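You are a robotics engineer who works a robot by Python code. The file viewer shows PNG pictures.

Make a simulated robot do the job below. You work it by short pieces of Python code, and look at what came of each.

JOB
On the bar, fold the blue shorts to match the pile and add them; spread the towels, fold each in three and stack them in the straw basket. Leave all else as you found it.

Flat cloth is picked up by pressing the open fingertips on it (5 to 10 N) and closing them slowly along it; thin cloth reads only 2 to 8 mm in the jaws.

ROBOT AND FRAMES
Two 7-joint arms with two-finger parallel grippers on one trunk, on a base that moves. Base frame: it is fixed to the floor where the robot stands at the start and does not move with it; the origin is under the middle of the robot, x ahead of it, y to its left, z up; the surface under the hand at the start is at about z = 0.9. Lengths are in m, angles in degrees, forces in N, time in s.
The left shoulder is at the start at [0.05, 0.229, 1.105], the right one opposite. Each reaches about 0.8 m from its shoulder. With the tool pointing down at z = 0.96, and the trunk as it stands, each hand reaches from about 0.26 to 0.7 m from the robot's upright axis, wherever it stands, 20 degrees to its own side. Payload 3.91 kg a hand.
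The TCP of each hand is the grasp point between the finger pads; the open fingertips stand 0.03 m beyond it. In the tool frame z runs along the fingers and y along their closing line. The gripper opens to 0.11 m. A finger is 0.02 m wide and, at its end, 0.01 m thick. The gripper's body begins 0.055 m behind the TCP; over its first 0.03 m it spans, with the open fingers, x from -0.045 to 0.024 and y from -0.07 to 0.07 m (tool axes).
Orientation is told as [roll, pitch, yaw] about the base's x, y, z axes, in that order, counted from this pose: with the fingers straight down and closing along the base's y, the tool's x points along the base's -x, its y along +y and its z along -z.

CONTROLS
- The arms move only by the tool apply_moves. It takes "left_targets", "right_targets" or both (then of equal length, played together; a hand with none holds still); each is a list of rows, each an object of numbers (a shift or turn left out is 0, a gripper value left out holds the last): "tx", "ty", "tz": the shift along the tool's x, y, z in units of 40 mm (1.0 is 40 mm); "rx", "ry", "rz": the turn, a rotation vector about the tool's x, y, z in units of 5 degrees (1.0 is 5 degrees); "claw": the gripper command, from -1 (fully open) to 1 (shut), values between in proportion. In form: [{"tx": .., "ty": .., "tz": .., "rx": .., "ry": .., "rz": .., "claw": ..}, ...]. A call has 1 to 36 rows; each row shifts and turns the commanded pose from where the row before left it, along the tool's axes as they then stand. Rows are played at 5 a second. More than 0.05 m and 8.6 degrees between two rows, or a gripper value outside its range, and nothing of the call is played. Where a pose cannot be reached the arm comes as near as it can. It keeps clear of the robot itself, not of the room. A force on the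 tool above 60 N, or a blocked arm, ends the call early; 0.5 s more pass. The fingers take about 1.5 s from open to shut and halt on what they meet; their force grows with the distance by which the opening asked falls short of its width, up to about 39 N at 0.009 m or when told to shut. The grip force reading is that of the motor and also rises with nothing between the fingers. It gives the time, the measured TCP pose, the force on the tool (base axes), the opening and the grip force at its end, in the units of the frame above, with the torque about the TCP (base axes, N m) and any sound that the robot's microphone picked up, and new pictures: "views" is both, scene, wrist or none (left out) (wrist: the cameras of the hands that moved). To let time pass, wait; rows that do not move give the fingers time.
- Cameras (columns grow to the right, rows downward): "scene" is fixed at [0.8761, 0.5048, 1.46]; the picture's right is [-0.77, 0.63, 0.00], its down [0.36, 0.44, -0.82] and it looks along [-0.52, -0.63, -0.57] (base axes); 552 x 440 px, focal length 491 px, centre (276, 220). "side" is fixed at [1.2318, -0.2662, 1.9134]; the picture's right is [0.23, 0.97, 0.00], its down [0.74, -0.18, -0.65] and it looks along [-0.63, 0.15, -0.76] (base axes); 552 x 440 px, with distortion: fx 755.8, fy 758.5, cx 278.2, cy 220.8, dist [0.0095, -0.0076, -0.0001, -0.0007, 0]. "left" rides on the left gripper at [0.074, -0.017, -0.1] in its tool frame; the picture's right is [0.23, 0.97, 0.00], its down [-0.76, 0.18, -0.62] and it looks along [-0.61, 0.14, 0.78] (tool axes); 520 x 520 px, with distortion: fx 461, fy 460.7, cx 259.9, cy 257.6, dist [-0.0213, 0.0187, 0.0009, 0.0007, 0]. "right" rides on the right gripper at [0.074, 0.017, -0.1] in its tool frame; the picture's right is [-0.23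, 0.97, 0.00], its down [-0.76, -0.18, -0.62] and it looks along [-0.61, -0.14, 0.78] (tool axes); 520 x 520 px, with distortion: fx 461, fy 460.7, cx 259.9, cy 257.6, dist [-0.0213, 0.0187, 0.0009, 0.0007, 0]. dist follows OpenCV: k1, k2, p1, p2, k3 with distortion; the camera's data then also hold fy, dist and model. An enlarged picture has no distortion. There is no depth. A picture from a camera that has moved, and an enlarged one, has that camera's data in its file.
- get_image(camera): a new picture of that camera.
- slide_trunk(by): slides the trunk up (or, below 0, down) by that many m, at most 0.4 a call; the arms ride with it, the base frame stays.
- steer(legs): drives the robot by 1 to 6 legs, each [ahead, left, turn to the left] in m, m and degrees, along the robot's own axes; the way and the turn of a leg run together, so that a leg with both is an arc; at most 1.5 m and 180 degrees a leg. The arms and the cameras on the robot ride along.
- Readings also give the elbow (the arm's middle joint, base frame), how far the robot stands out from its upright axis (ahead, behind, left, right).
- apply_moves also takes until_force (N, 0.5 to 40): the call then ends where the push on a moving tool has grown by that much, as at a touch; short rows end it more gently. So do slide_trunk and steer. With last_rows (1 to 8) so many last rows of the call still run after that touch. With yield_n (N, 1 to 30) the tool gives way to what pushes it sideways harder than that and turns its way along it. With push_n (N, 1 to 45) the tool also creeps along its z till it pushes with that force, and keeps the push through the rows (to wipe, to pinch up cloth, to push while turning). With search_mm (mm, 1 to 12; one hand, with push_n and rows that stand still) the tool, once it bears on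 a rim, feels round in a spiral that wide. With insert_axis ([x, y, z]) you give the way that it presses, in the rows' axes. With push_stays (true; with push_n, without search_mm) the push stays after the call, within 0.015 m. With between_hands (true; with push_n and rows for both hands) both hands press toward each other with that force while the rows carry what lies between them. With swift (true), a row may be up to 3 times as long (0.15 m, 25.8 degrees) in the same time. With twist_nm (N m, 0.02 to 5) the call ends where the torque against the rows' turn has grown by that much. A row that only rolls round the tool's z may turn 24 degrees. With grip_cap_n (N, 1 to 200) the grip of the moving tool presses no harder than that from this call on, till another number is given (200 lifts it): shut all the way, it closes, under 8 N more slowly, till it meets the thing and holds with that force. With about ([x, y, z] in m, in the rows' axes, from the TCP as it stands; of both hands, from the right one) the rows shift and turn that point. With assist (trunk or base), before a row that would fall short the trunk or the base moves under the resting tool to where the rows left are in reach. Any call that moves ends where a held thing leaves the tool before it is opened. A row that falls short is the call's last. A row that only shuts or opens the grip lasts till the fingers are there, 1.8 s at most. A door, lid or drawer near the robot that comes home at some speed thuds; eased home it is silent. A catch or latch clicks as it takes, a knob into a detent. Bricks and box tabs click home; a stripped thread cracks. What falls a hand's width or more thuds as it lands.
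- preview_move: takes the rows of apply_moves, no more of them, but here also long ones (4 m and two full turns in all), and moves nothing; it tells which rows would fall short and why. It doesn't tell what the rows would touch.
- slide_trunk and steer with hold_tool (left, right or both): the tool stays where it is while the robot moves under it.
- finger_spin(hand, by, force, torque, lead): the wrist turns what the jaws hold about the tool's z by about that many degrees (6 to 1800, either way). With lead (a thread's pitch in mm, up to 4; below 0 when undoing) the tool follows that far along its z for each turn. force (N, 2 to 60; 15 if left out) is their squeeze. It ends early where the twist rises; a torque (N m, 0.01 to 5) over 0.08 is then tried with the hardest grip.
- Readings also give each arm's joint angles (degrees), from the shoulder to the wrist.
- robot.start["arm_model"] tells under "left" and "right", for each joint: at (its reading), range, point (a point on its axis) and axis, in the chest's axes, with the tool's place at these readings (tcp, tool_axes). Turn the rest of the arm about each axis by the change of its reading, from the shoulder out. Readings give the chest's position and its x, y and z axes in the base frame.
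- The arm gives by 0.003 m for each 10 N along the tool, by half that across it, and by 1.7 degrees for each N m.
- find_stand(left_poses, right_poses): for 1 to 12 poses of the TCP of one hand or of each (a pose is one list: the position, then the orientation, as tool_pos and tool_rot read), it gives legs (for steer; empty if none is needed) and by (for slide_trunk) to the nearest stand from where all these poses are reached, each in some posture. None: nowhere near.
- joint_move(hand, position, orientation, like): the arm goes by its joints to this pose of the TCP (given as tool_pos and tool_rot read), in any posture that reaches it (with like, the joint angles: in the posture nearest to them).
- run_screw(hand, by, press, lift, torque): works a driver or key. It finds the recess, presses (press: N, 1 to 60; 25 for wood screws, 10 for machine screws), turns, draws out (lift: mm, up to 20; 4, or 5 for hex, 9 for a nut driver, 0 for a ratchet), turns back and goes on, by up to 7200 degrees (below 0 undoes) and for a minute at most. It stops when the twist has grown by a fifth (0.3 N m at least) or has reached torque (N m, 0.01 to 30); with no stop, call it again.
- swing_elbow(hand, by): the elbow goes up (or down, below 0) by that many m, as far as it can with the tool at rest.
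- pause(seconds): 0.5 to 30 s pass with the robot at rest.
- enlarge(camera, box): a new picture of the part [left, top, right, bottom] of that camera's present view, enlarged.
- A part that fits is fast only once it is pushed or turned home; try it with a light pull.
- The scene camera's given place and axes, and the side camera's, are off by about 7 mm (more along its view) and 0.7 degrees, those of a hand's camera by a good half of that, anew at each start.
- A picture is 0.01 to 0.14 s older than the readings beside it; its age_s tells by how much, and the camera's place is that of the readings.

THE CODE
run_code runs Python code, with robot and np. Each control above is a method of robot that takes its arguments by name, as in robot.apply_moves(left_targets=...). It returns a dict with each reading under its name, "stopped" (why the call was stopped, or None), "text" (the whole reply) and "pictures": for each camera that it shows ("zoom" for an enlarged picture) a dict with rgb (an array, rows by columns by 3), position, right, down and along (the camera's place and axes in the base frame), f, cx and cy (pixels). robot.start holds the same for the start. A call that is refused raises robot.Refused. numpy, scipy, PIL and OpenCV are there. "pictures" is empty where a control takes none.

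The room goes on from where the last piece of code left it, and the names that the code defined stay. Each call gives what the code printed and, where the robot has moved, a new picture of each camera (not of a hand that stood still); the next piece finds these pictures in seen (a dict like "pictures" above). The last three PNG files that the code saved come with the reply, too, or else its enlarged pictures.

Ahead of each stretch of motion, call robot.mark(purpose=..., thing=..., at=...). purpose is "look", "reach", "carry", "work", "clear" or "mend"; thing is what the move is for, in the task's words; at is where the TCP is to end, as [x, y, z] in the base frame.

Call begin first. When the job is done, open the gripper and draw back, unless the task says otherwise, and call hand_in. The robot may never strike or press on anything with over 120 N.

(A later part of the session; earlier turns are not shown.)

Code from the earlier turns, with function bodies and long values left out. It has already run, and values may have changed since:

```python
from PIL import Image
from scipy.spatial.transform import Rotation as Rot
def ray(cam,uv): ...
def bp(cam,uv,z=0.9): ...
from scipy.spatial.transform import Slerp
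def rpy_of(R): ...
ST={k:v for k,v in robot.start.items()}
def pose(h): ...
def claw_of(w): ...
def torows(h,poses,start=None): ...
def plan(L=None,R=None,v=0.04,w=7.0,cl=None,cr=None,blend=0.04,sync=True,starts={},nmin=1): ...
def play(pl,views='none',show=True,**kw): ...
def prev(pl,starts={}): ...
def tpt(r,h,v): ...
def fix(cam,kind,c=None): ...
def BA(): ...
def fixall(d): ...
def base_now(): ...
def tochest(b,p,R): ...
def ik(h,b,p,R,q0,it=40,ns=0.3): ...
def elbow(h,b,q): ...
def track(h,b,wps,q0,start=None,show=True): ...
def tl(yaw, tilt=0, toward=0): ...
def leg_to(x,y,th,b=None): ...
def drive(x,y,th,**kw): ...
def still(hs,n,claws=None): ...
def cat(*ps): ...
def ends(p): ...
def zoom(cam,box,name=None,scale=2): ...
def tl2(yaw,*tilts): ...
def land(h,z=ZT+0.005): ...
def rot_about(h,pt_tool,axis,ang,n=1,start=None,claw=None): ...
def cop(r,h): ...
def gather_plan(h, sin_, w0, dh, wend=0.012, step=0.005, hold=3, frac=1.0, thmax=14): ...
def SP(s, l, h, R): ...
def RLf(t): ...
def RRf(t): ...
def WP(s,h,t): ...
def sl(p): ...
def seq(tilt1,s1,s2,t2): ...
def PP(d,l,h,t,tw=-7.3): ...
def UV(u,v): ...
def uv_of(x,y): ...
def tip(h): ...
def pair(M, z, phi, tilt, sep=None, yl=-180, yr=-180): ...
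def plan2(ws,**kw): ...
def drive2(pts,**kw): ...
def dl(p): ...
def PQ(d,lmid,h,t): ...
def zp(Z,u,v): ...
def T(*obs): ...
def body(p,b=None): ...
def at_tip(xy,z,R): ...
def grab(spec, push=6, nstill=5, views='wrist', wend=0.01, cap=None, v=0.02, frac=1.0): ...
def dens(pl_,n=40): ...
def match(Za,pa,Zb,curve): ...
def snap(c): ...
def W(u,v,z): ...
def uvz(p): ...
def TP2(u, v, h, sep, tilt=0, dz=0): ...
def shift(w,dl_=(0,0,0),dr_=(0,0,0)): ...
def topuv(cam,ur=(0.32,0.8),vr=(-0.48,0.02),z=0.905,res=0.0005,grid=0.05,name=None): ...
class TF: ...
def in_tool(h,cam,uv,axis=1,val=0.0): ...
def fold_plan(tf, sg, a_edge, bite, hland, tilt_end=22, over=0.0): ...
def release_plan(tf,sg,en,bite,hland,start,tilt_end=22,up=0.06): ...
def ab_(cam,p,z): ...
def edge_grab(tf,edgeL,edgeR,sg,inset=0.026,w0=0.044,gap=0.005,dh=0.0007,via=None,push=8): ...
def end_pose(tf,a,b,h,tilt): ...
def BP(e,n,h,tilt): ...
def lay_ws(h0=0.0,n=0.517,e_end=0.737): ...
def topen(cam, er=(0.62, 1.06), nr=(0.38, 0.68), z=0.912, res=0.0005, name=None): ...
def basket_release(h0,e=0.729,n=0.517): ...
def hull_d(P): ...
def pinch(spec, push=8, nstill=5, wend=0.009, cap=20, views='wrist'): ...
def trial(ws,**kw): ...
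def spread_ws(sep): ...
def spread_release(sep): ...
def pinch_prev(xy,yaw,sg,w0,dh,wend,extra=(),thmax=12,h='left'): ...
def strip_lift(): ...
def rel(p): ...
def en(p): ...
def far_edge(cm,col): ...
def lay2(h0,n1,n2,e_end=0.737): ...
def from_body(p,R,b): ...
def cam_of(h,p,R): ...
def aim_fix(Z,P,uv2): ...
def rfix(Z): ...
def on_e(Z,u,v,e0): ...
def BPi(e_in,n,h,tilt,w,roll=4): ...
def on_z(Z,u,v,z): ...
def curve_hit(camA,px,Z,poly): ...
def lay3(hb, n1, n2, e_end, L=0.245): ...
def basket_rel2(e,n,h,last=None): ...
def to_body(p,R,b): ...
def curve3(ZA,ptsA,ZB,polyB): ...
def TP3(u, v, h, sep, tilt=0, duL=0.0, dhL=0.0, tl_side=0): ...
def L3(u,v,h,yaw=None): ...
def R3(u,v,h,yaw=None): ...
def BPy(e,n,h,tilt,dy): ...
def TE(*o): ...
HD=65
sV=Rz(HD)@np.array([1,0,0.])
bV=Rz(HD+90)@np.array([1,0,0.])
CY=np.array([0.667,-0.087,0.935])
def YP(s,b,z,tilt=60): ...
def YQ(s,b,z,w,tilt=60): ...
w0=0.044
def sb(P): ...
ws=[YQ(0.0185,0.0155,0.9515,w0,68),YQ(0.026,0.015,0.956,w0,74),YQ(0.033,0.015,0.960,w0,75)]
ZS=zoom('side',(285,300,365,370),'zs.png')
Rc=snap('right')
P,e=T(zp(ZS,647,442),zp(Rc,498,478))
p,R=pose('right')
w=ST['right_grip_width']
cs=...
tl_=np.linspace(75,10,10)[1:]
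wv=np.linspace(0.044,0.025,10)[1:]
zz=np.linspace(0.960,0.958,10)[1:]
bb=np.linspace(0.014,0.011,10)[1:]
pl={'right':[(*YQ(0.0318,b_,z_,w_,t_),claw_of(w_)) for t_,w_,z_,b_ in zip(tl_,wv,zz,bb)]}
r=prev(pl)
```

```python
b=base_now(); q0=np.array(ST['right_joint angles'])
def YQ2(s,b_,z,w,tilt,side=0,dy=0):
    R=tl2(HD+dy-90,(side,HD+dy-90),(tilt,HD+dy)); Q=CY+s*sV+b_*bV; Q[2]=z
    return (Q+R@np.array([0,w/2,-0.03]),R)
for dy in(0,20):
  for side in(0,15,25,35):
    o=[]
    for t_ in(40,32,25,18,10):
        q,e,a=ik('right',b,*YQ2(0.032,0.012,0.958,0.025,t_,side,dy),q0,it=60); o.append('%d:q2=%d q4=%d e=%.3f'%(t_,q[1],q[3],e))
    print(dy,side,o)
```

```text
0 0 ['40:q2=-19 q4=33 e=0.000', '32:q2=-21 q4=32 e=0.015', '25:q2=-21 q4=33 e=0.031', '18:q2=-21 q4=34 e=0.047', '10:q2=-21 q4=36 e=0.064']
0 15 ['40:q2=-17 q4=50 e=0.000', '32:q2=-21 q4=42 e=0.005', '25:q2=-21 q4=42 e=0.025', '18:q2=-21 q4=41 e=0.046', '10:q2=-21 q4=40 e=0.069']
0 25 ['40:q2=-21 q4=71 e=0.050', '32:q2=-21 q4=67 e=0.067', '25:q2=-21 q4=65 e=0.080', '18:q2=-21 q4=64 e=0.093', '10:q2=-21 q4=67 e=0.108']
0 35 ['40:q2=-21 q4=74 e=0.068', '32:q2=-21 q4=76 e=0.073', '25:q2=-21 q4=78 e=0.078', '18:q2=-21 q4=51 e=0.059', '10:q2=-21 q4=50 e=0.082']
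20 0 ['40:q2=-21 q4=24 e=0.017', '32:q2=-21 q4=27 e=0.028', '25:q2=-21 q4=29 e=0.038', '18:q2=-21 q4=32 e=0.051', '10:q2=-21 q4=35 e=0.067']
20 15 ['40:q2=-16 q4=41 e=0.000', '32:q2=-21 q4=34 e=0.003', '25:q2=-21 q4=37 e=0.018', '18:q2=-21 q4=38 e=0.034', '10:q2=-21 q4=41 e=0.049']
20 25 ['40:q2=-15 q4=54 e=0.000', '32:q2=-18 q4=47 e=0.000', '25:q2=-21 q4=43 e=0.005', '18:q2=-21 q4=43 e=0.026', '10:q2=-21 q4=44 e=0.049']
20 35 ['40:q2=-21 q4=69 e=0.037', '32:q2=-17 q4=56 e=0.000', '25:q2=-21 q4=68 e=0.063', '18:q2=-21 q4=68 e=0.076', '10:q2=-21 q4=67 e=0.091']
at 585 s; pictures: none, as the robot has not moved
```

```python
M=np.stack([sV,bV,[0,0,1.]],1)
def W3(s,b_,z): P=CY+s*sV+b_*bV; P[2]=z; return P
Cn=W3(0.0325,0.0005,0.9735); Pn=W3(0.0325,0.024,0.960); nF=M@np.array([0.66,0.27,0.70])
def Rd(tilt,dy,nn=nF):
    z=M@np.array([np.sin(np.radians(tilt))*np.cos(np.radians(dy)),np.sin(np.radians(tilt))*np.sin(np.radians(dy)),-np.cos(np.radians(tilt))])
    y=nn-z*(nn@z); y/=np.linalg.norm(y); return np.stack([np.cross(y,z),y,z],1)
def PQ(P,R,w): return (P+R@np.array([-0.01,w/2,-0.03]),R)
for dy in(10,20,30,40):
    for t_ in(42,48,54,60,66):
        R=Rd(t_,dy); q,e,a=ik('right',b,*PQ(Pn,R,0.02),q0,it=80); c=R.T@(Cn-Pn)
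        print(dy,t_,'q',np.round(q).astype(int),'e %.3f'%e,'corner in tool',np.round(c,4),'mis %.0f'%np.degrees(np.arccos(R[:,1]@nF/np.linalg.norm(nF))))
```

```text
10 42 q [  86  -21  -90   27  -65   54 -143] e 0.002 corner in tool [-0.0238  0.0024 -0.0128] mis 3
10 48 q [  84  -16  -88   33  -64   48 -144] e 0.000 corner in tool [-0.024   0.0037 -0.0121] mis 3
10 54 q [  80  -12  -85   40  -65   43 -146] e 0.000 corner in tool [-0.0242  0.0049 -0.0112] mis 9
10 60 q [  75  -10  -79   43  -67   40 -150] e 0.000 corner in tool [-0.0244  0.0059 -0.0103] mis 15
10 66 q [  70   -8  -71   46  -70   39 -155] e 0.000 corner in tool [-0.0246  0.0068 -0.0092] mis 21
20 42 q [  86  -21  -90   24  -59   58 -149] e 0.015 corner in tool [-0.0222  0.0024 -0.0154] mis 2
20 48 q [  84  -21  -90   21  -52   57 -155] e 0.009 corner in tool [-0.0222  0.004  -0.015 ] mis 4
20 54 q [  82  -21  -90   18  -45   56 -162] e 0.004 corner in tool [-0.0222  0.0056 -0.0144] mis 10
20 60 q [  78  -21  -77   16  -52   57 -168] e 0.000 corner in tool [-0.0223  0.007  -0.0137] mis 16
20 66 q [  72  -20  -50   19  -75   59 -170] e 0.000 corner in tool [-0.0223  0.0084 -0.0128] mis 21
30 42 q [  86  -21  -90   22  -55   63 -153] e 0.030 corner in tool [-0.0202  0.0023 -0.0179] mis 3
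30 48 q [  84  -21  -90   19  -48   62 -158] e 0.025 corner in tool [-0.02    0.0041 -0.0178] mis 3
30 54 q [  82  -21  -90   16  -42   62 -164] e 0.023 corner in tool [-0.0199  0.006  -0.0174] mis 9
30 60 q [  82  -21  -96   14  -28   62 -170] e 0.021 corner in tool [-0.0197  0.0078 -0.0169] mis 15
30 66 q [  75  -21  -61   14  -61   65 -170] e 0.021 corner in tool [-0.0195  0.0096 -0.0162] mis 21
40 42 q [  87  -21  -95   20  -47   66 -155] e 0.044 corner in tool [-0.018   0.0018 -0.0201] mis 4
40 48 q [  84  -21  -90   18  -46   67 -159] e 0.043 corner in tool [-0.0176  0.0038 -0.0203] mis 2
40 54 q [  83  -21  -90   15  -40   68 -163] e 0.042 corner in tool [-0.0171  0.0059 -0.0202] mis 8
40 60 q [  81  -21  -90   13  -34   69 -167] e 0.042 corner in tool [-0.0166  0.0081 -0.0198] mis 14
40 66 q [  79  -21  -84   11  -35   70 -170] e 0.043 corner in tool [-0.0161  0.0102 -0.0193] mis 20
at 585 s; pictures: none, as the robot has not moved
```

```python
p0,R0=pose('right'); R1=Rd(47,11); sl=Slerp([0,1],Rot.from_matrix([R0,R1]))
P0=p0+R0@np.array([0.01,-ST['right_grip_width']/2,0.03]); rows=[]
for f,w_ in zip([0.15,0.35,0.55,0.75,0.92,1,1,1,1],[0.042,0.038,0.033,0.028,0.023,0.018,0.013,0.008,0.004]):
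    R=sl(f).as_matrix(); rows.append((*PQ(P0+f*R1[:,2]*0.001,R,w_),claw_of(w_) if w_>0.01 else 1.0))
rows+=[rows[-1]]*3
pl={'right':rows}; r=prev(pl); assert 'short' not in r['text']
r=play(pl,views='wrist',grip_cap_n=20)
ZS=zoom('side',(295,300,375,370),'zs.png')
ZC=zoom('scene',(125,255,205,325),'zc.png')
Rc=snap('right'); Image.fromarray(Rc['rgb']).resize((1040,1040),Image.LANCZOS).save('r.png')
```

```text
12 rows: right hand would fall short: row 1, 2, 3, 4, 5, 6, 7, 8, 9, 10, 11, 12 (row 1: joint 2 at its end (1 is at the shoulder); short by 0.001 m and 41.0 degrees; no clear posture reaches the last pose from here; it does with the base 0.141 m ahead and 0.141 to the left; with assist the robot looks for a place from which the rows are in reach)
Traceback (most recent call last):
  File "code228", line 7, in <module>
    pl={'right':rows}; r=prev(pl); assert 'short' not in r['text']
                                          ^^^^^^^^^^^^^^^^^^^^^^^^
AssertionError
at 585 s; pictures: scene, side
```

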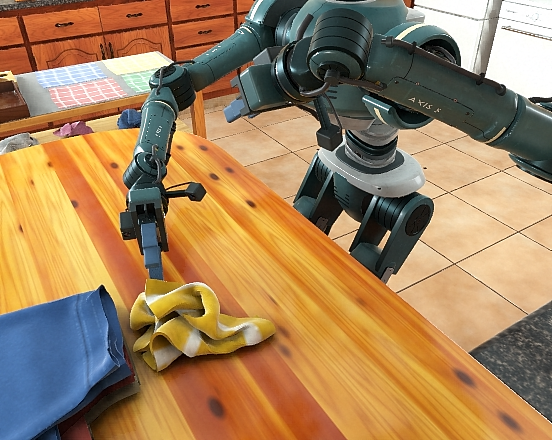

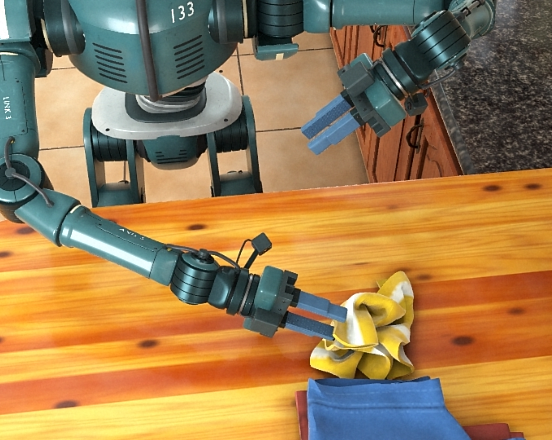

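```python
print(np.round(R0,3),np.round(R1,3),np.linalg.det(R1))
for r_ in torows('right',rows): print(r_)
print(rpy_of(R0),rpy_of(R1))
```

```text
[[-0.906  0.11   0.41 ]
 [ 0.424  0.238  0.874]
 [-0.002  0.965 -0.262]] [[-0.984  0.028  0.177]
 [ 0.147  0.689  0.71 ]
 [-0.102  0.724 -0.682]] 1.0
{'tx': 0.00754, 'ty': -0.04268, 'tz': 0.03466, 'rx': 15.53127, 'ry': 3.72381, 'rz': -4.53181, 'claw': 0.23636363636363633}
{'tx': -0.00527, 'ty': 0.02763, 'tz': 0.06351, 'rx': 1.07996, 'ry': 0.47103, 'rz': -0.52774, 'claw': 0.3090909090909091}
{'tx': -0.00837, 'ty': 0.01593, 'tz': 0.05788, 'rx': 1.07996, 'ry': 0.47103, 'rz': -0.52774, 'claw': 0.4}
{'tx': -0.0115, 'ty': 0.01675, 'tz': 0.05221, 'rx': 1.07996, 'ry': 0.47103, 'rz': -0.52774, 'claw': 0.49090909090909085}
{'tx': -0.0128, 'ty': 0.00578, 'tz': 0.03899, 'rx': 0.91796, 'ry': 0.40037, 'rz': -0.44858, 'claw': 0.5818181818181818}
{'tx': -0.00775, 'ty': -0.02987, 'tz': 0.01527, 'rx': 0.43198, 'ry': 0.18841, 'rz': -0.2111, 'claw': 0.6727272727272727}
{'tx': -0.0, 'ty': -0.0625, 'tz': -0.0, 'rx': 0.0, 'ry': 0.0, 'rz': 0.0, 'claw': 0.7636363636363637}
{'tx': 0.0, 'ty': -0.0625, 'tz': 0.0, 'rx': 0.0, 'ry': 0.0, 'rz': 0.0, 'claw': 1.0}
{'tx': 0.0, 'ty': -0.05, 'tz': -0.0, 'rx': 0.0, 'ry': 0.0, 'rz': 0.0, 'claw': 1.0}
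{'tx': 0.0, 'ty': 0.0, 'tz': 0.0, 'rx': 0.0, 'ry': 0.0, 'rz': 0.0, 'claw': 1.0}
{'tx': 0.0, 'ty': 0.0, 'tz': 0.0, 'rx': 0.0, 'ry': 0.0, 'rz': 0.0, 'claw': 1.0}
{'tx': 0.0, 'ty': 0.0, 'tz': 0.0, 'rx': 0.0, 'ry': 0.0, 'rz': 0.0, 'claw': 1.0}
[0. 0. 0.] [-27.99115049   6.18678597  13.54799138]
at 585 s; pictures: none, as the robot has not moved
```

```python
import types,dis
R0=np.diag([-1.,1.,-1.])
used={}
def gl(code):
    s={i.argval for i in dis.get_instructions(code) if i.opname in('LOAD_GLOBAL','LOAD_NAME')}
    for c_2 in code.co_consts:
        if isinstance(c_2,types.CodeType): s|=gl(c_2)
    return s
for k_,v_ in list(globals().items()):
    if isinstance(v_,types.FunctionType) and v_.__globals__ is globals():
        for g_ in gl(v_.__code__):
            if g_ in globals() and not isinstance(globals()[g_],(types.FunctionType,types.ModuleType,type)): used.setdefault(g_,[]).append(k_)
for g_,f_ in used.items(): print(g_,f_[:8],str(globals()[g_]).replace('\n',' ')[:70])
print(rpy_of(pose('right')[1]),ST['right_tool_rot'])
```

```text
R0 ['Rm', 'rpy_of'] [[-1.  0.  0.]  [ 0.  1.  0.]  [ 0.  0. -1.]]
ST ['upd', 'pose', 'base_now', 'drive', 'land', 'pinch', 'drive2', 'grab'] {'stopped': None, 'text': 'time_s: 0.0\nleft_tool_pos: [0.3298, 0.1211
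robot ['play', 'prev', 'fs', 'probe', 'drive', 'zoom', 'drive2', 'snap'] <__main__.Robot object at 0x7f40863b4980>
AM ['fk'] {'left': {'at': [128.8, 38.55, -91.46, 113.63, 126.88, -97.89, 77.46],
ZB ['B'] {'position': array([0.70265216, 0.36672385, 1.24331096]), 'right': arr
CORR ['fix', 'BA', 'fixall'] {'scene': array([-0.00062849, -0.00653757,  0.00299642,  0.00411405, -
KN ['BA'] [('sc', array([ 0.39965746, -0.19694756,  1.08035159]), (240, 130.6), 
CAM ['BA'] {'sc': {'position': array([0.8761, 0.5048, 1.46  ]), 'right': array([-
FE ['BA'] {'k1': {'sc': (229, 169.5), 'sd': (107, 221.5)}, 'k2': {'sc': (203, 14
ZT_PRIOR ['BA'] (0.9, 0.005)
KIND ['BA'] {'sc': 'scene', 'sd': 'side', 'r0': 'right', 'r1': 'right', 'l0': 'lef
LIM ['ik'] {'left': array([[ -66.,  170.],        [ -23.,  147.],        [-147., 
O ['SP'] [ 0.43  -0.678  0.   ]
aS ['SP'] [0.097 0.995 0.   ]
lS ['SP'] [ 0.995 -0.097  0.   ]
P0 ['PP', 'dl'] [ 0.65898037 -0.04738161  0.96000055]
eP ['PP', 'dl'] [ 0.99189444 -0.12706461  0.        ]
mP ['PP', 'dl'] [0.12706461 0.99189444 0.        ]
SEP ['pair'] 0.19120287898677185
ZL ['grab', 'TP2', 'end_pose', 'L3', 'pinch_prev', 'TP3', 'R3'] {'left': 0.9055, 'right': 0.9035}
eU ['W', 'uvz'] [ 0.99415096 -0.10799936  0.        ]
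eV ['W', 'uvz'] [0.10799936 0.99415096 0.        ]
TH ['TP2', 'topuv', 'L3', 'TP3', 'R3'] -6.2
nB ['en', 'BP', 'en_f', 'BPi', 'BPy'] [ 0.8660254 -0.5        0.       ]
eB ['en', 'BP', 'en_f', 'on_e', 'BPi', 'BPy'] [0.5       0.8660254 0.       ]
tf ['ab_', 'strip_lift', 'rel'] <TF object at 0x7f40760efce0>
BH ['BP', 'topen', 'BPi', 'BPy'] 60.0
VC ['spread_ws', 'spread_release'] -0.235
tp ['rel'] [ 0.54846034 -0.12267576  1.35895172]
QR ['rfix'] [[ 0.99996974  0.00777577  0.00022058]  [-0.0077766   0.9999615   0.00
HD ['YP', 'YQ', 'YQ2'] 65
CY ['YP', 'YQ', 'sb', 'YQ2', 'W3'] [ 0.667 -0.087  0.935]
sV ['YP', 'YQ', 'sb', 'YQ2', 'W3'] [0.42261826 0.90630779 0.        ]
bV ['YP', 'YQ', 'sb', 'YQ2', 'W3'] [-0.90630779  0.42261826  0.        ]
M ['Rd'] [[ 0.42261826 -0.90630779  0.        ]  [ 0.90630779  0.42261826  0.  
[ 74.8  -0.1 -25.1] [74.8, -0.1, -25.1]
at 585 s; pictures: none, as the robot has not moved
```

```python
pA,RA=pose('right'); RB=Rd(47,11); sl=Slerp([0,1],Rot.from_matrix([RA,RB]))
PA=pA+RA@np.array([0.01,-ST['right_grip_width']/2,0.03]); rows=[]
for f,w_ in zip([0.15,0.35,0.55,0.75,0.92,1,1,1,1],[0.042,0.038,0.033,0.028,0.023,0.018,0.013,0.008,0.004]):
    R=sl(f).as_matrix(); rows.append((*PQ(PA+f*RB[:,2]*0.001,R,w_),claw_of(w_) if w_>0.01 else 1.0))
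rows+=[rows[-1]]*3
pl={'right':rows}; r=prev(pl); assert 'short' not in r['text']
r=play(pl,views='wrist',grip_cap_n=20)
ZS=zoom('side',(295,300,375,370),'zs.png')
ZC=zoom('scene',(125,255,205,325),'zc.png')
Rc=snap('right'); Image.fromarray(Rc['rgb']).resize((1040,1040),Image.LANCZOS).save('r.png')
```

```text
12 rows: every row is in reach
t=587.3 stopped=None
 right p=[0.6629, -0.0677, 0.9813] r=[46.9, -5.6, -8.6] F=[0.0, 0.7, -0.4] w=0.0026 g=19.9 j=[86, -18, -98, 30, -51, 48, -148]
 base [0.0715, -0.2269, -7.0] chest [0.0694, -0.227, 1.1673]
  > right joints allow a turn about the tool's z of: [330.0, -20.0]
  > stops so far: 2, the hardest at 105 N
at 587 s; pictures: scene, right, side, zs.png, zc.png, r.png
```

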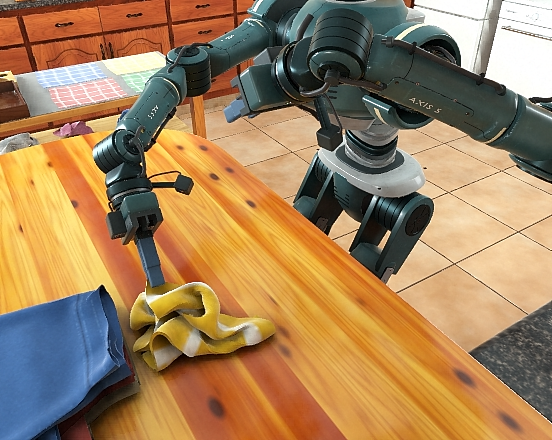

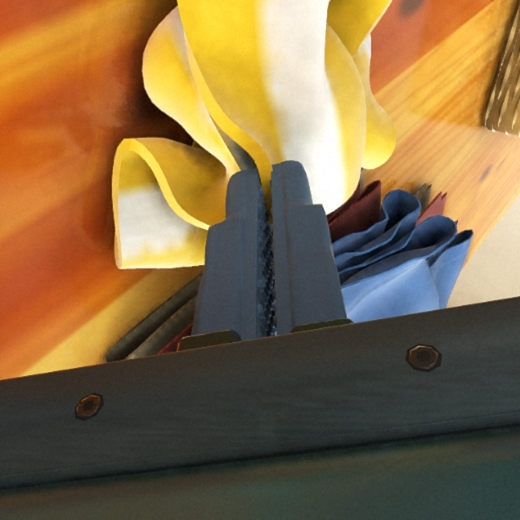

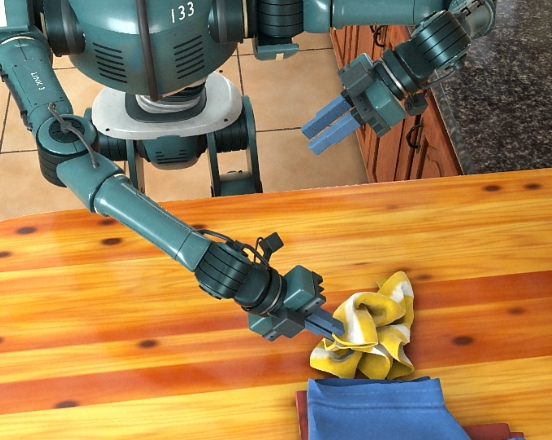

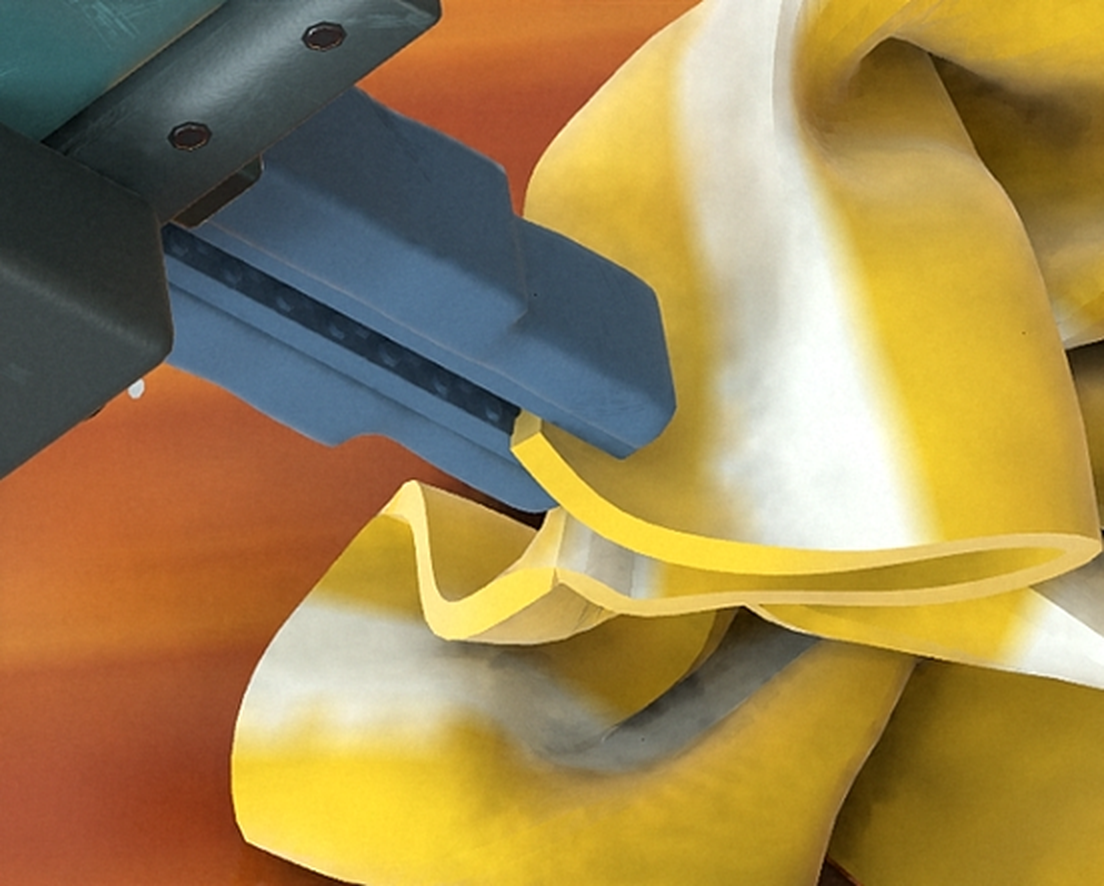

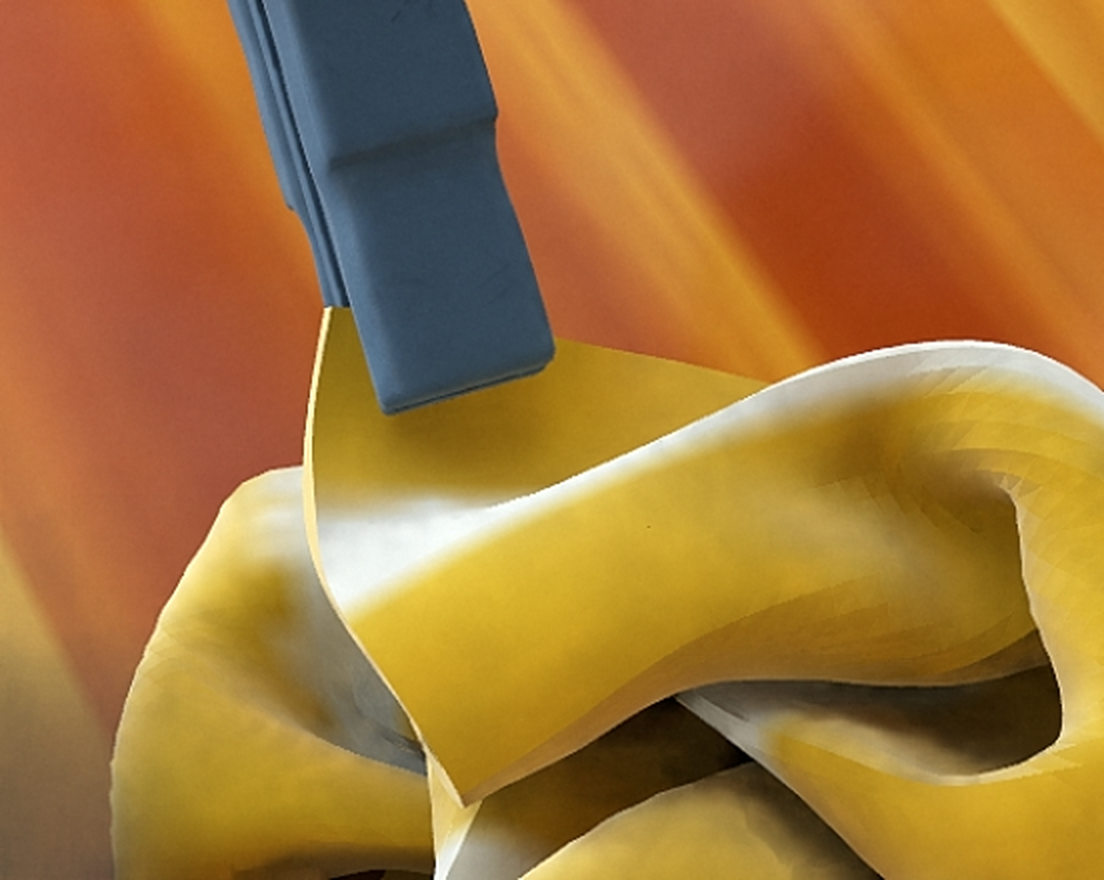

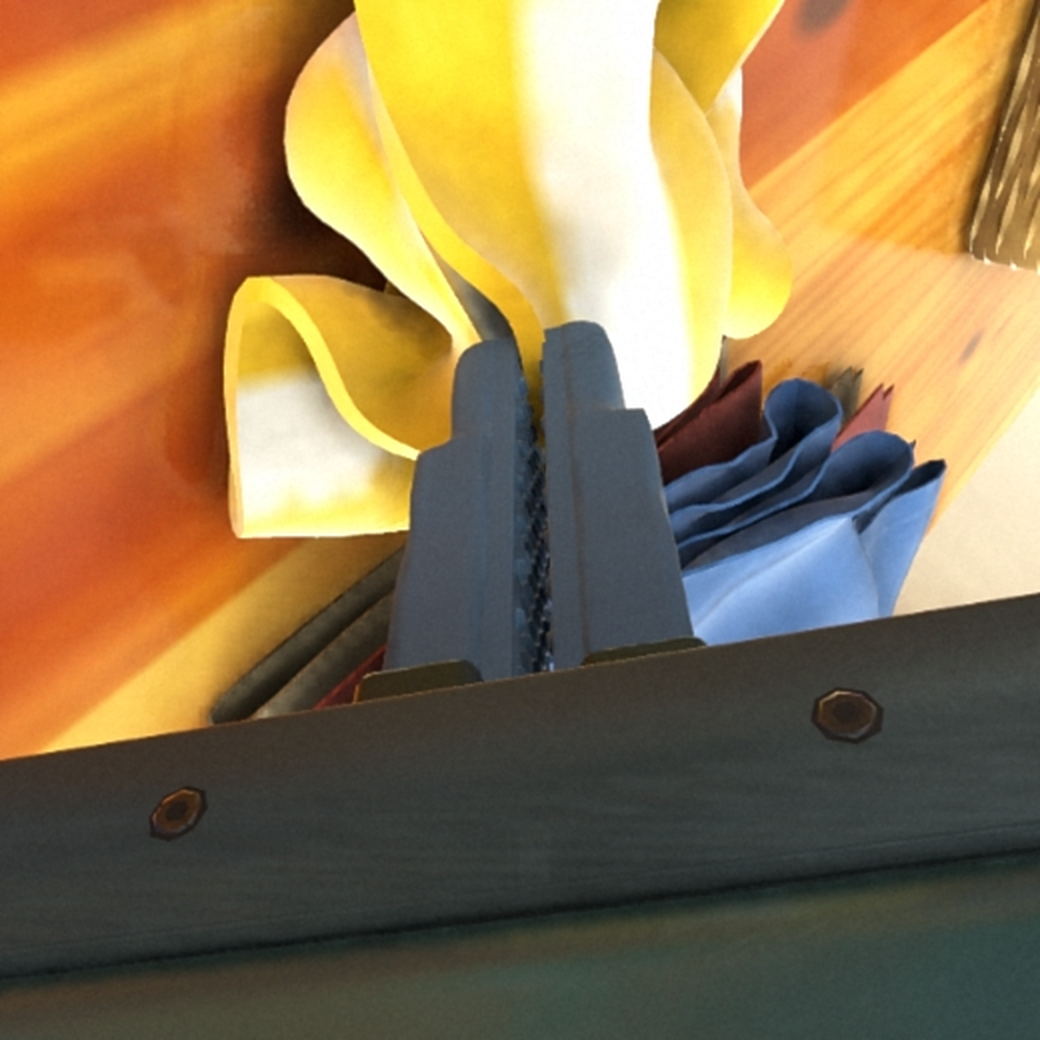

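```python
t0_=tip('right')
ws=[at_tip((0.648,-0.075),1.03,tl2(-20,(48,72))),at_tip((0.605,-0.13),1.19,tl2(-50,(40,55))),at_tip((0.56,-0.22),1.32,tl2(-78,(27,25))),at_tip((0.535,-0.30),1.355,tl2(-90,(22,5)))]
pl=plan(R=ws,v=0.026,w=6,cr=1,blend=0.04); r=prev(pl); assert 'short' not in r['text']
robot.mark(purpose='work',thing='yellow towel (spread)',at=np.round(ws[-1][0],3).tolist())
r=play(pl,views='both')
Lc=snap('left'); Image.fromarray(Lc['rgb']).resize((1040,1040),Image.LANCZOS).save('l.png')
ZS=zoom('side',(20,60,280,330),'zs.png')
ZC=zoom('scene',(90,0,290,220),'zc.png')
```

```text
21 rows: every row is in reach
t=592.0 stopped=None
 right p=[0.5227, -0.3, 1.383] r=[22.1, 1.5, -89.6] F=[0.3, 0.8, -0.7] w=0.0026 g=20.1 j=[153, 4, -118, 57, -41, 92, -51]
 base [0.0715, -0.2268, -7.0] chest [0.0696, -0.2269, 1.1667]
  > right joints allow a turn about the tool's z of: [230.0, -130.0]
  > stops so far: 2, the hardest at 105 N
at 593 s; pictures: scene, right, side, l.png, zs.png, zc.png
```

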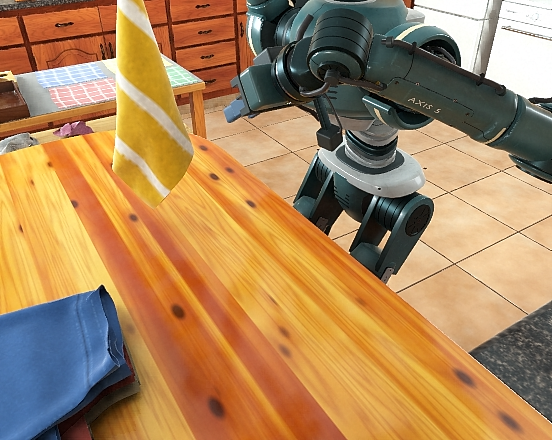

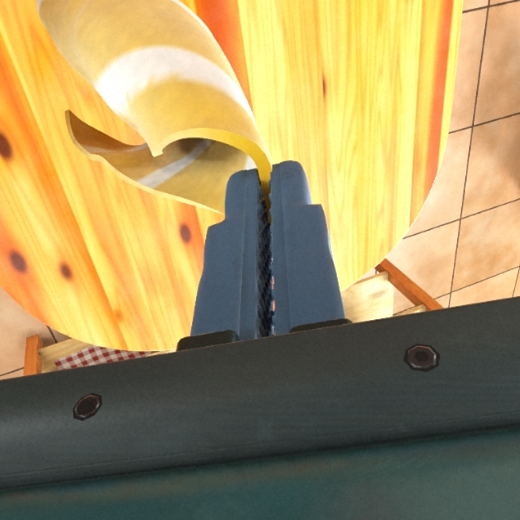

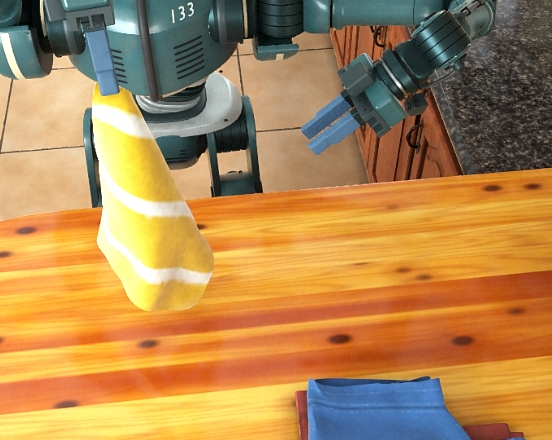

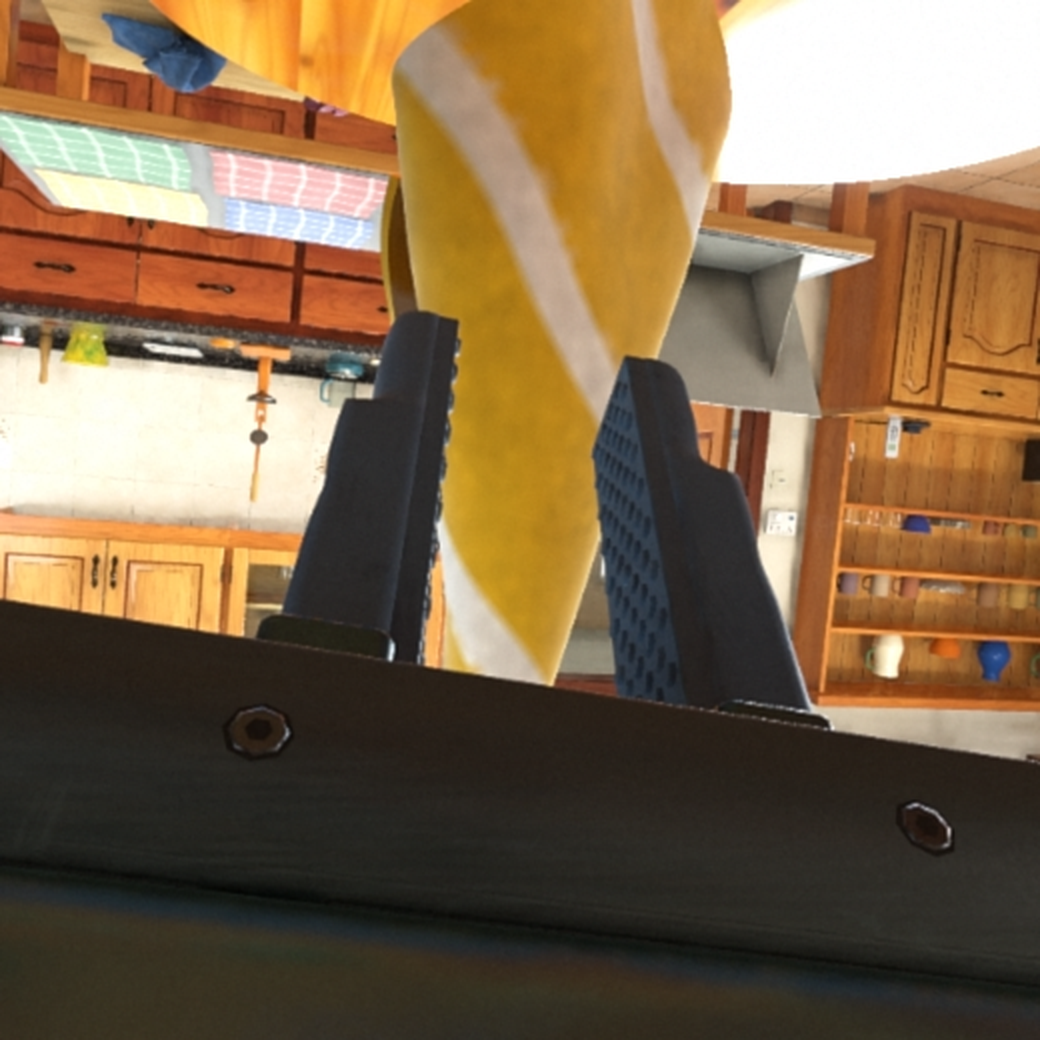

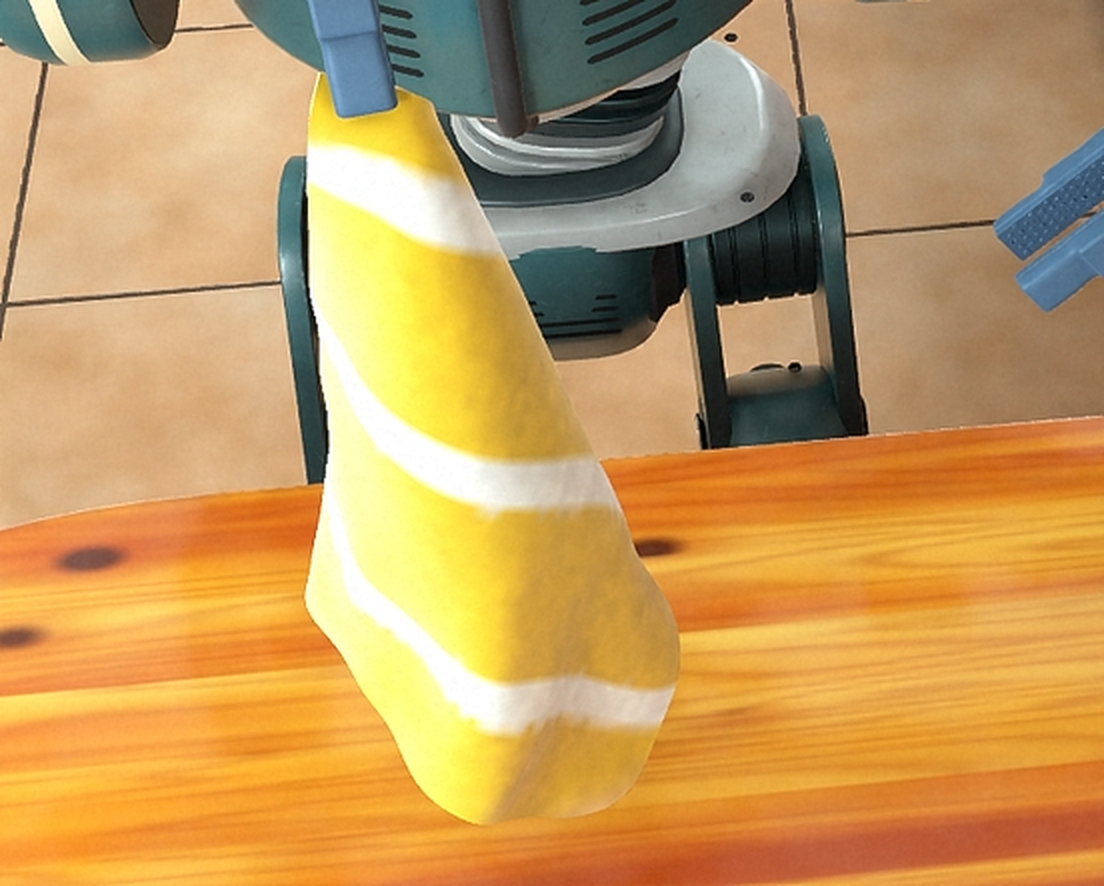

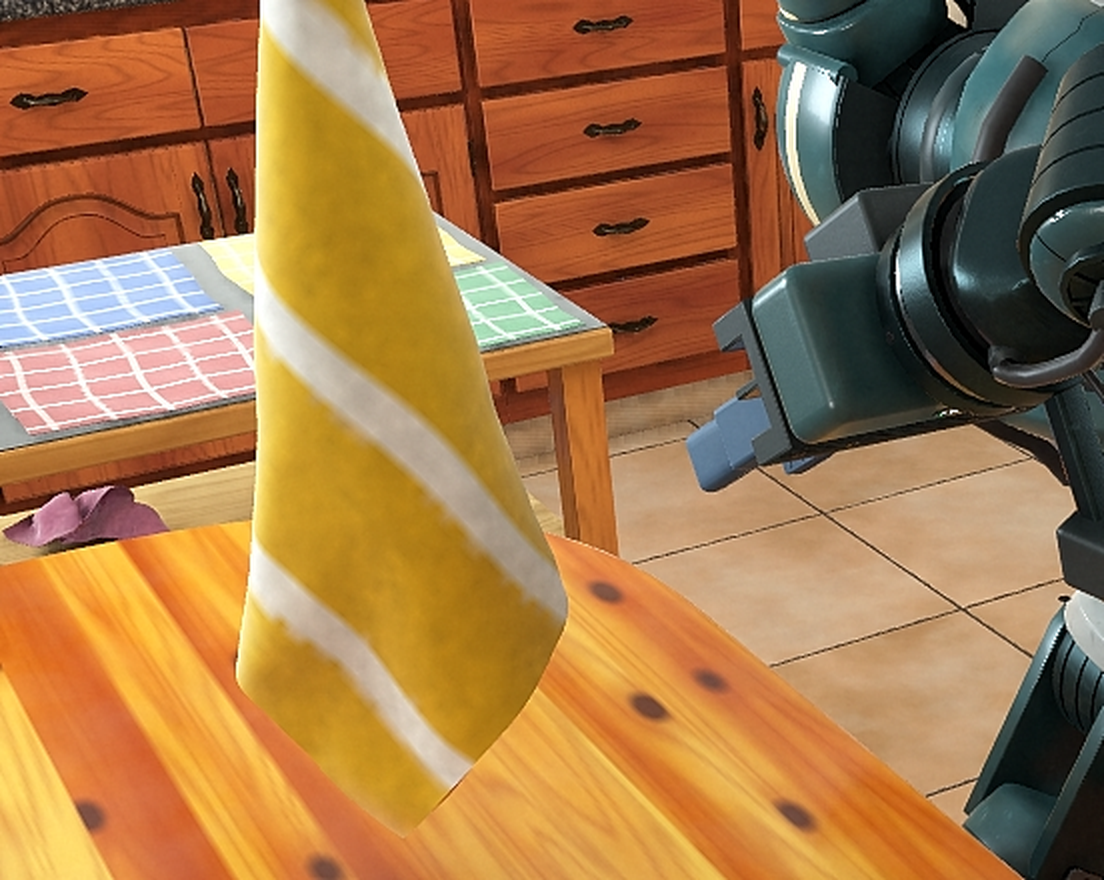

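```python
ZR=zoom('right',(30,0,290,260),'zr.png')
ZLc=zoom('left',(150,0,330,180),'zl.png')
for z in(1.05,1.08,1.11):
    print(z,np.round(bp(ZR,((67-30)*2,112*2),z),3),np.round(bp(ZR,((158-30)*2,155*2),z),3))
```

```text
1.05 [ 0.46  -0.319  1.05 ] [ 0.52  -0.383  1.05 ]
1.08 [ 0.463 -0.312  1.08 ] [ 0.518 -0.372  1.08 ]
1.11 [ 0.465 -0.306  1.11 ] [ 0.516 -0.361  1.11 ]
at 597 s; pictures: zr.png, zl.png
```

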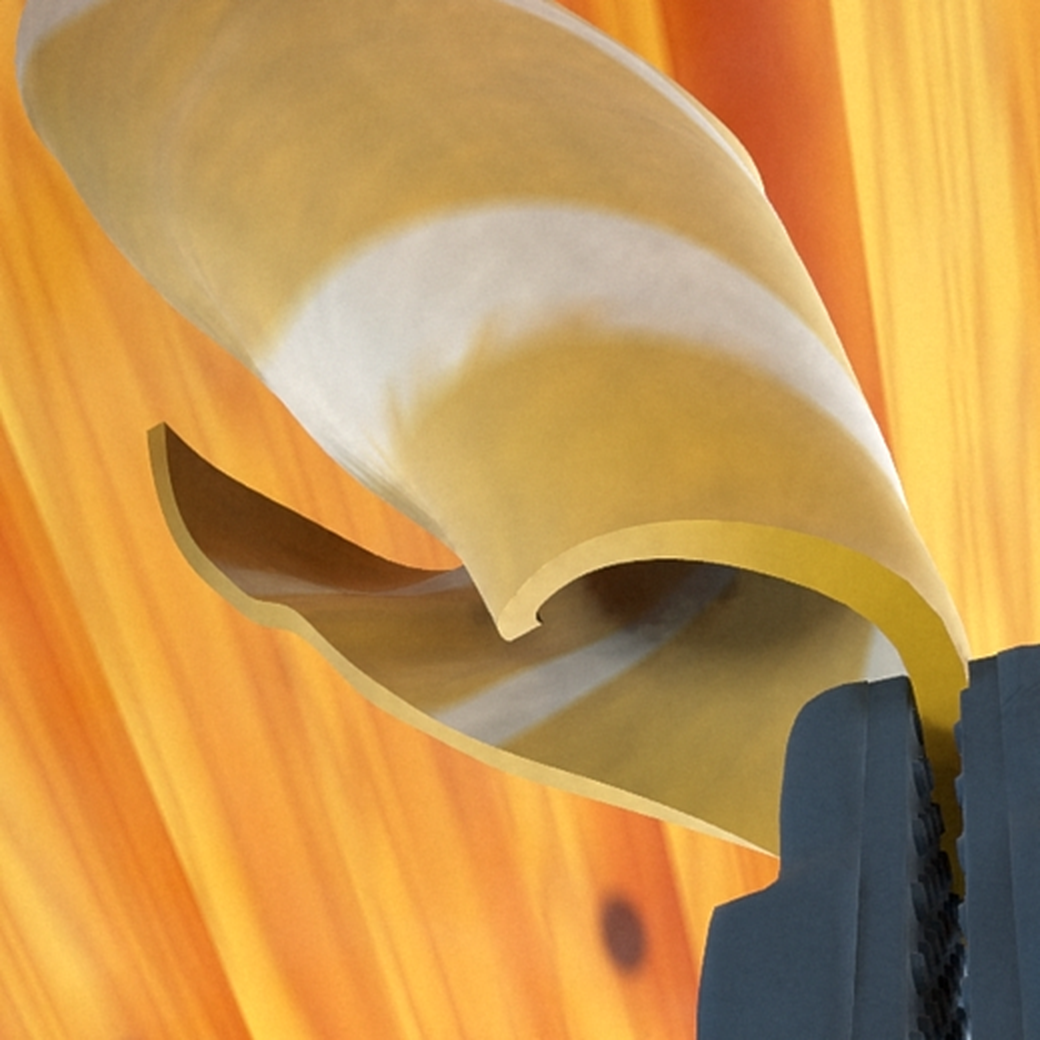

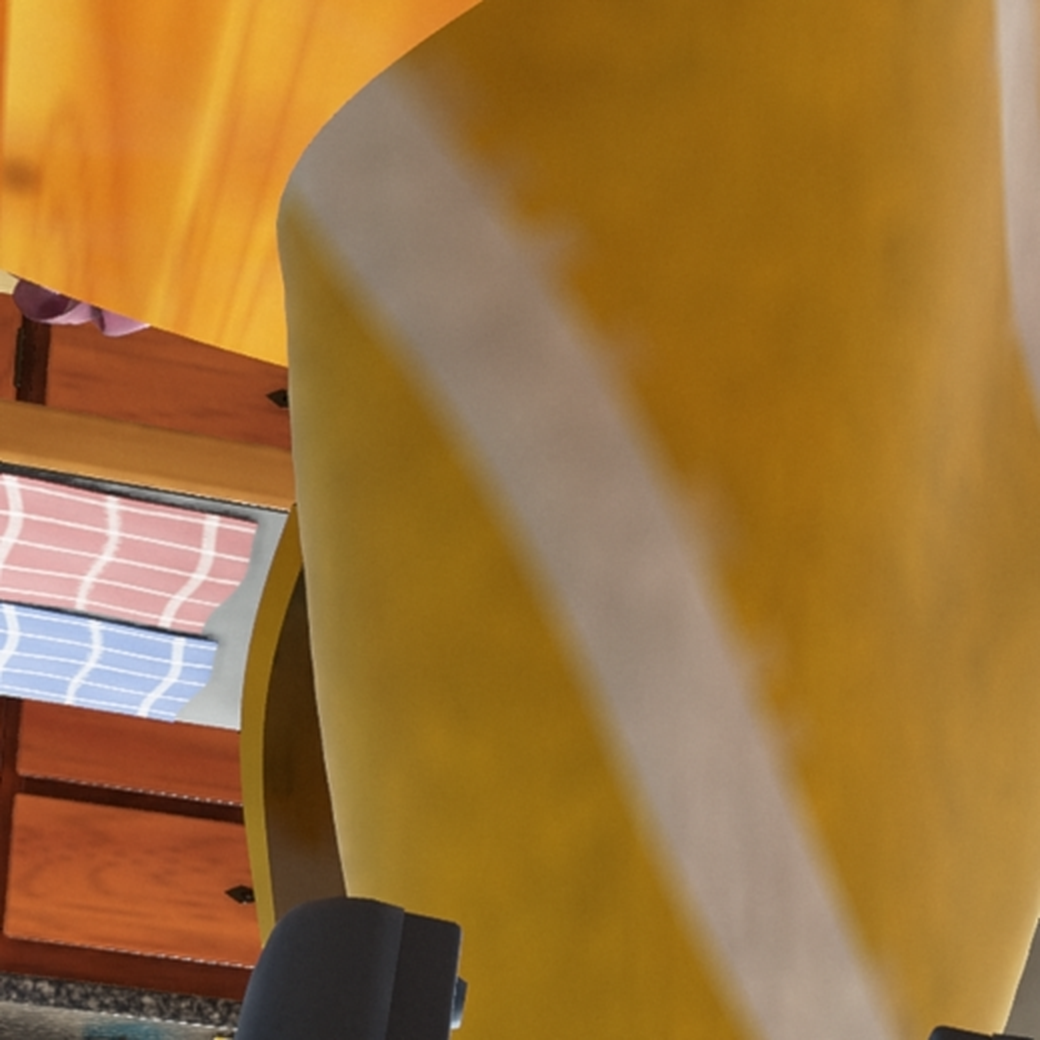

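```python
print(T(zp(ZR,150,431),zp(ZLc,297,503)))
eA_=curve3(ZLc,[(275,560),(250,640),(241,730),(246,830),(262,940)],ZR,[(148,432),(152,490),(172,545),(210,590),(255,620),(300,635),(350,690),(430,740),(560,790),(778,856)])
print('tip',tip('right'))
for p_ in((20,60),(60,170),(130,260),(250,365),(330,450),(440,540)):
    print(p_,[np.round(bp(ZR,(p_[0]/2,p_[1]/2),z)[:2],3) for z in(1.07,1.12,1.17)])
print('lobe',T(zp(ZR,18,70),zp(ZLc,280,215),zp(ZC,567,610)))
print('bottom',T(zp(ZC,403,835),zp(ZS,560,815)))
```

```text
(array([ 0.468 , -0.3088,  1.0828]), np.float64(3.0))
(275, 560) [ 0.4677 -0.3527  1.0793] 0.1 [259. 621.]
(250, 640) [ 0.4656 -0.3061  1.1041] 0.0 [149. 441.]
(241, 730) [ 0.4647 -0.3347  1.1114] 0.0 [215. 593.]
(246, 830) [ 0.4673 -0.3016  1.1327] 0.0 [149. 450.]
(262, 940) [ 0.4705 -0.3298  1.1447] 0.1 [242. 611.]
tip [ 0.53398137 -0.29919361  1.35521367]
(20, 60) [array([ 0.472, -0.244]), array([ 0.475, -0.242]), array([ 0.478, -0.24 ])]
(60, 170) [array([ 0.47 , -0.263]), array([ 0.473, -0.258]), array([ 0.477, -0.254])]
(130, 260) [array([ 0.475, -0.281]), array([ 0.478, -0.274]), array([ 0.48 , -0.268])]
(250, 365) [array([ 0.488, -0.306]), array([ 0.489, -0.296]), array([ 0.49 , -0.287])]
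(330, 450) [array([ 0.496, -0.327]), array([ 0.496, -0.315]), array([ 0.496, -0.303])]
(440, 540) [array([ 0.51 , -0.353]), array([ 0.509, -0.337]), array([ 0.507, -0.322])]
lobe (array([ 0.4707, -0.2465,  1.0538]), np.float64(12.0))
bottom (array([ 0.5557, -0.283 ,  0.9338]), np.float64(3.0))
at 597 s; pictures: none, as the robot has not moved
```

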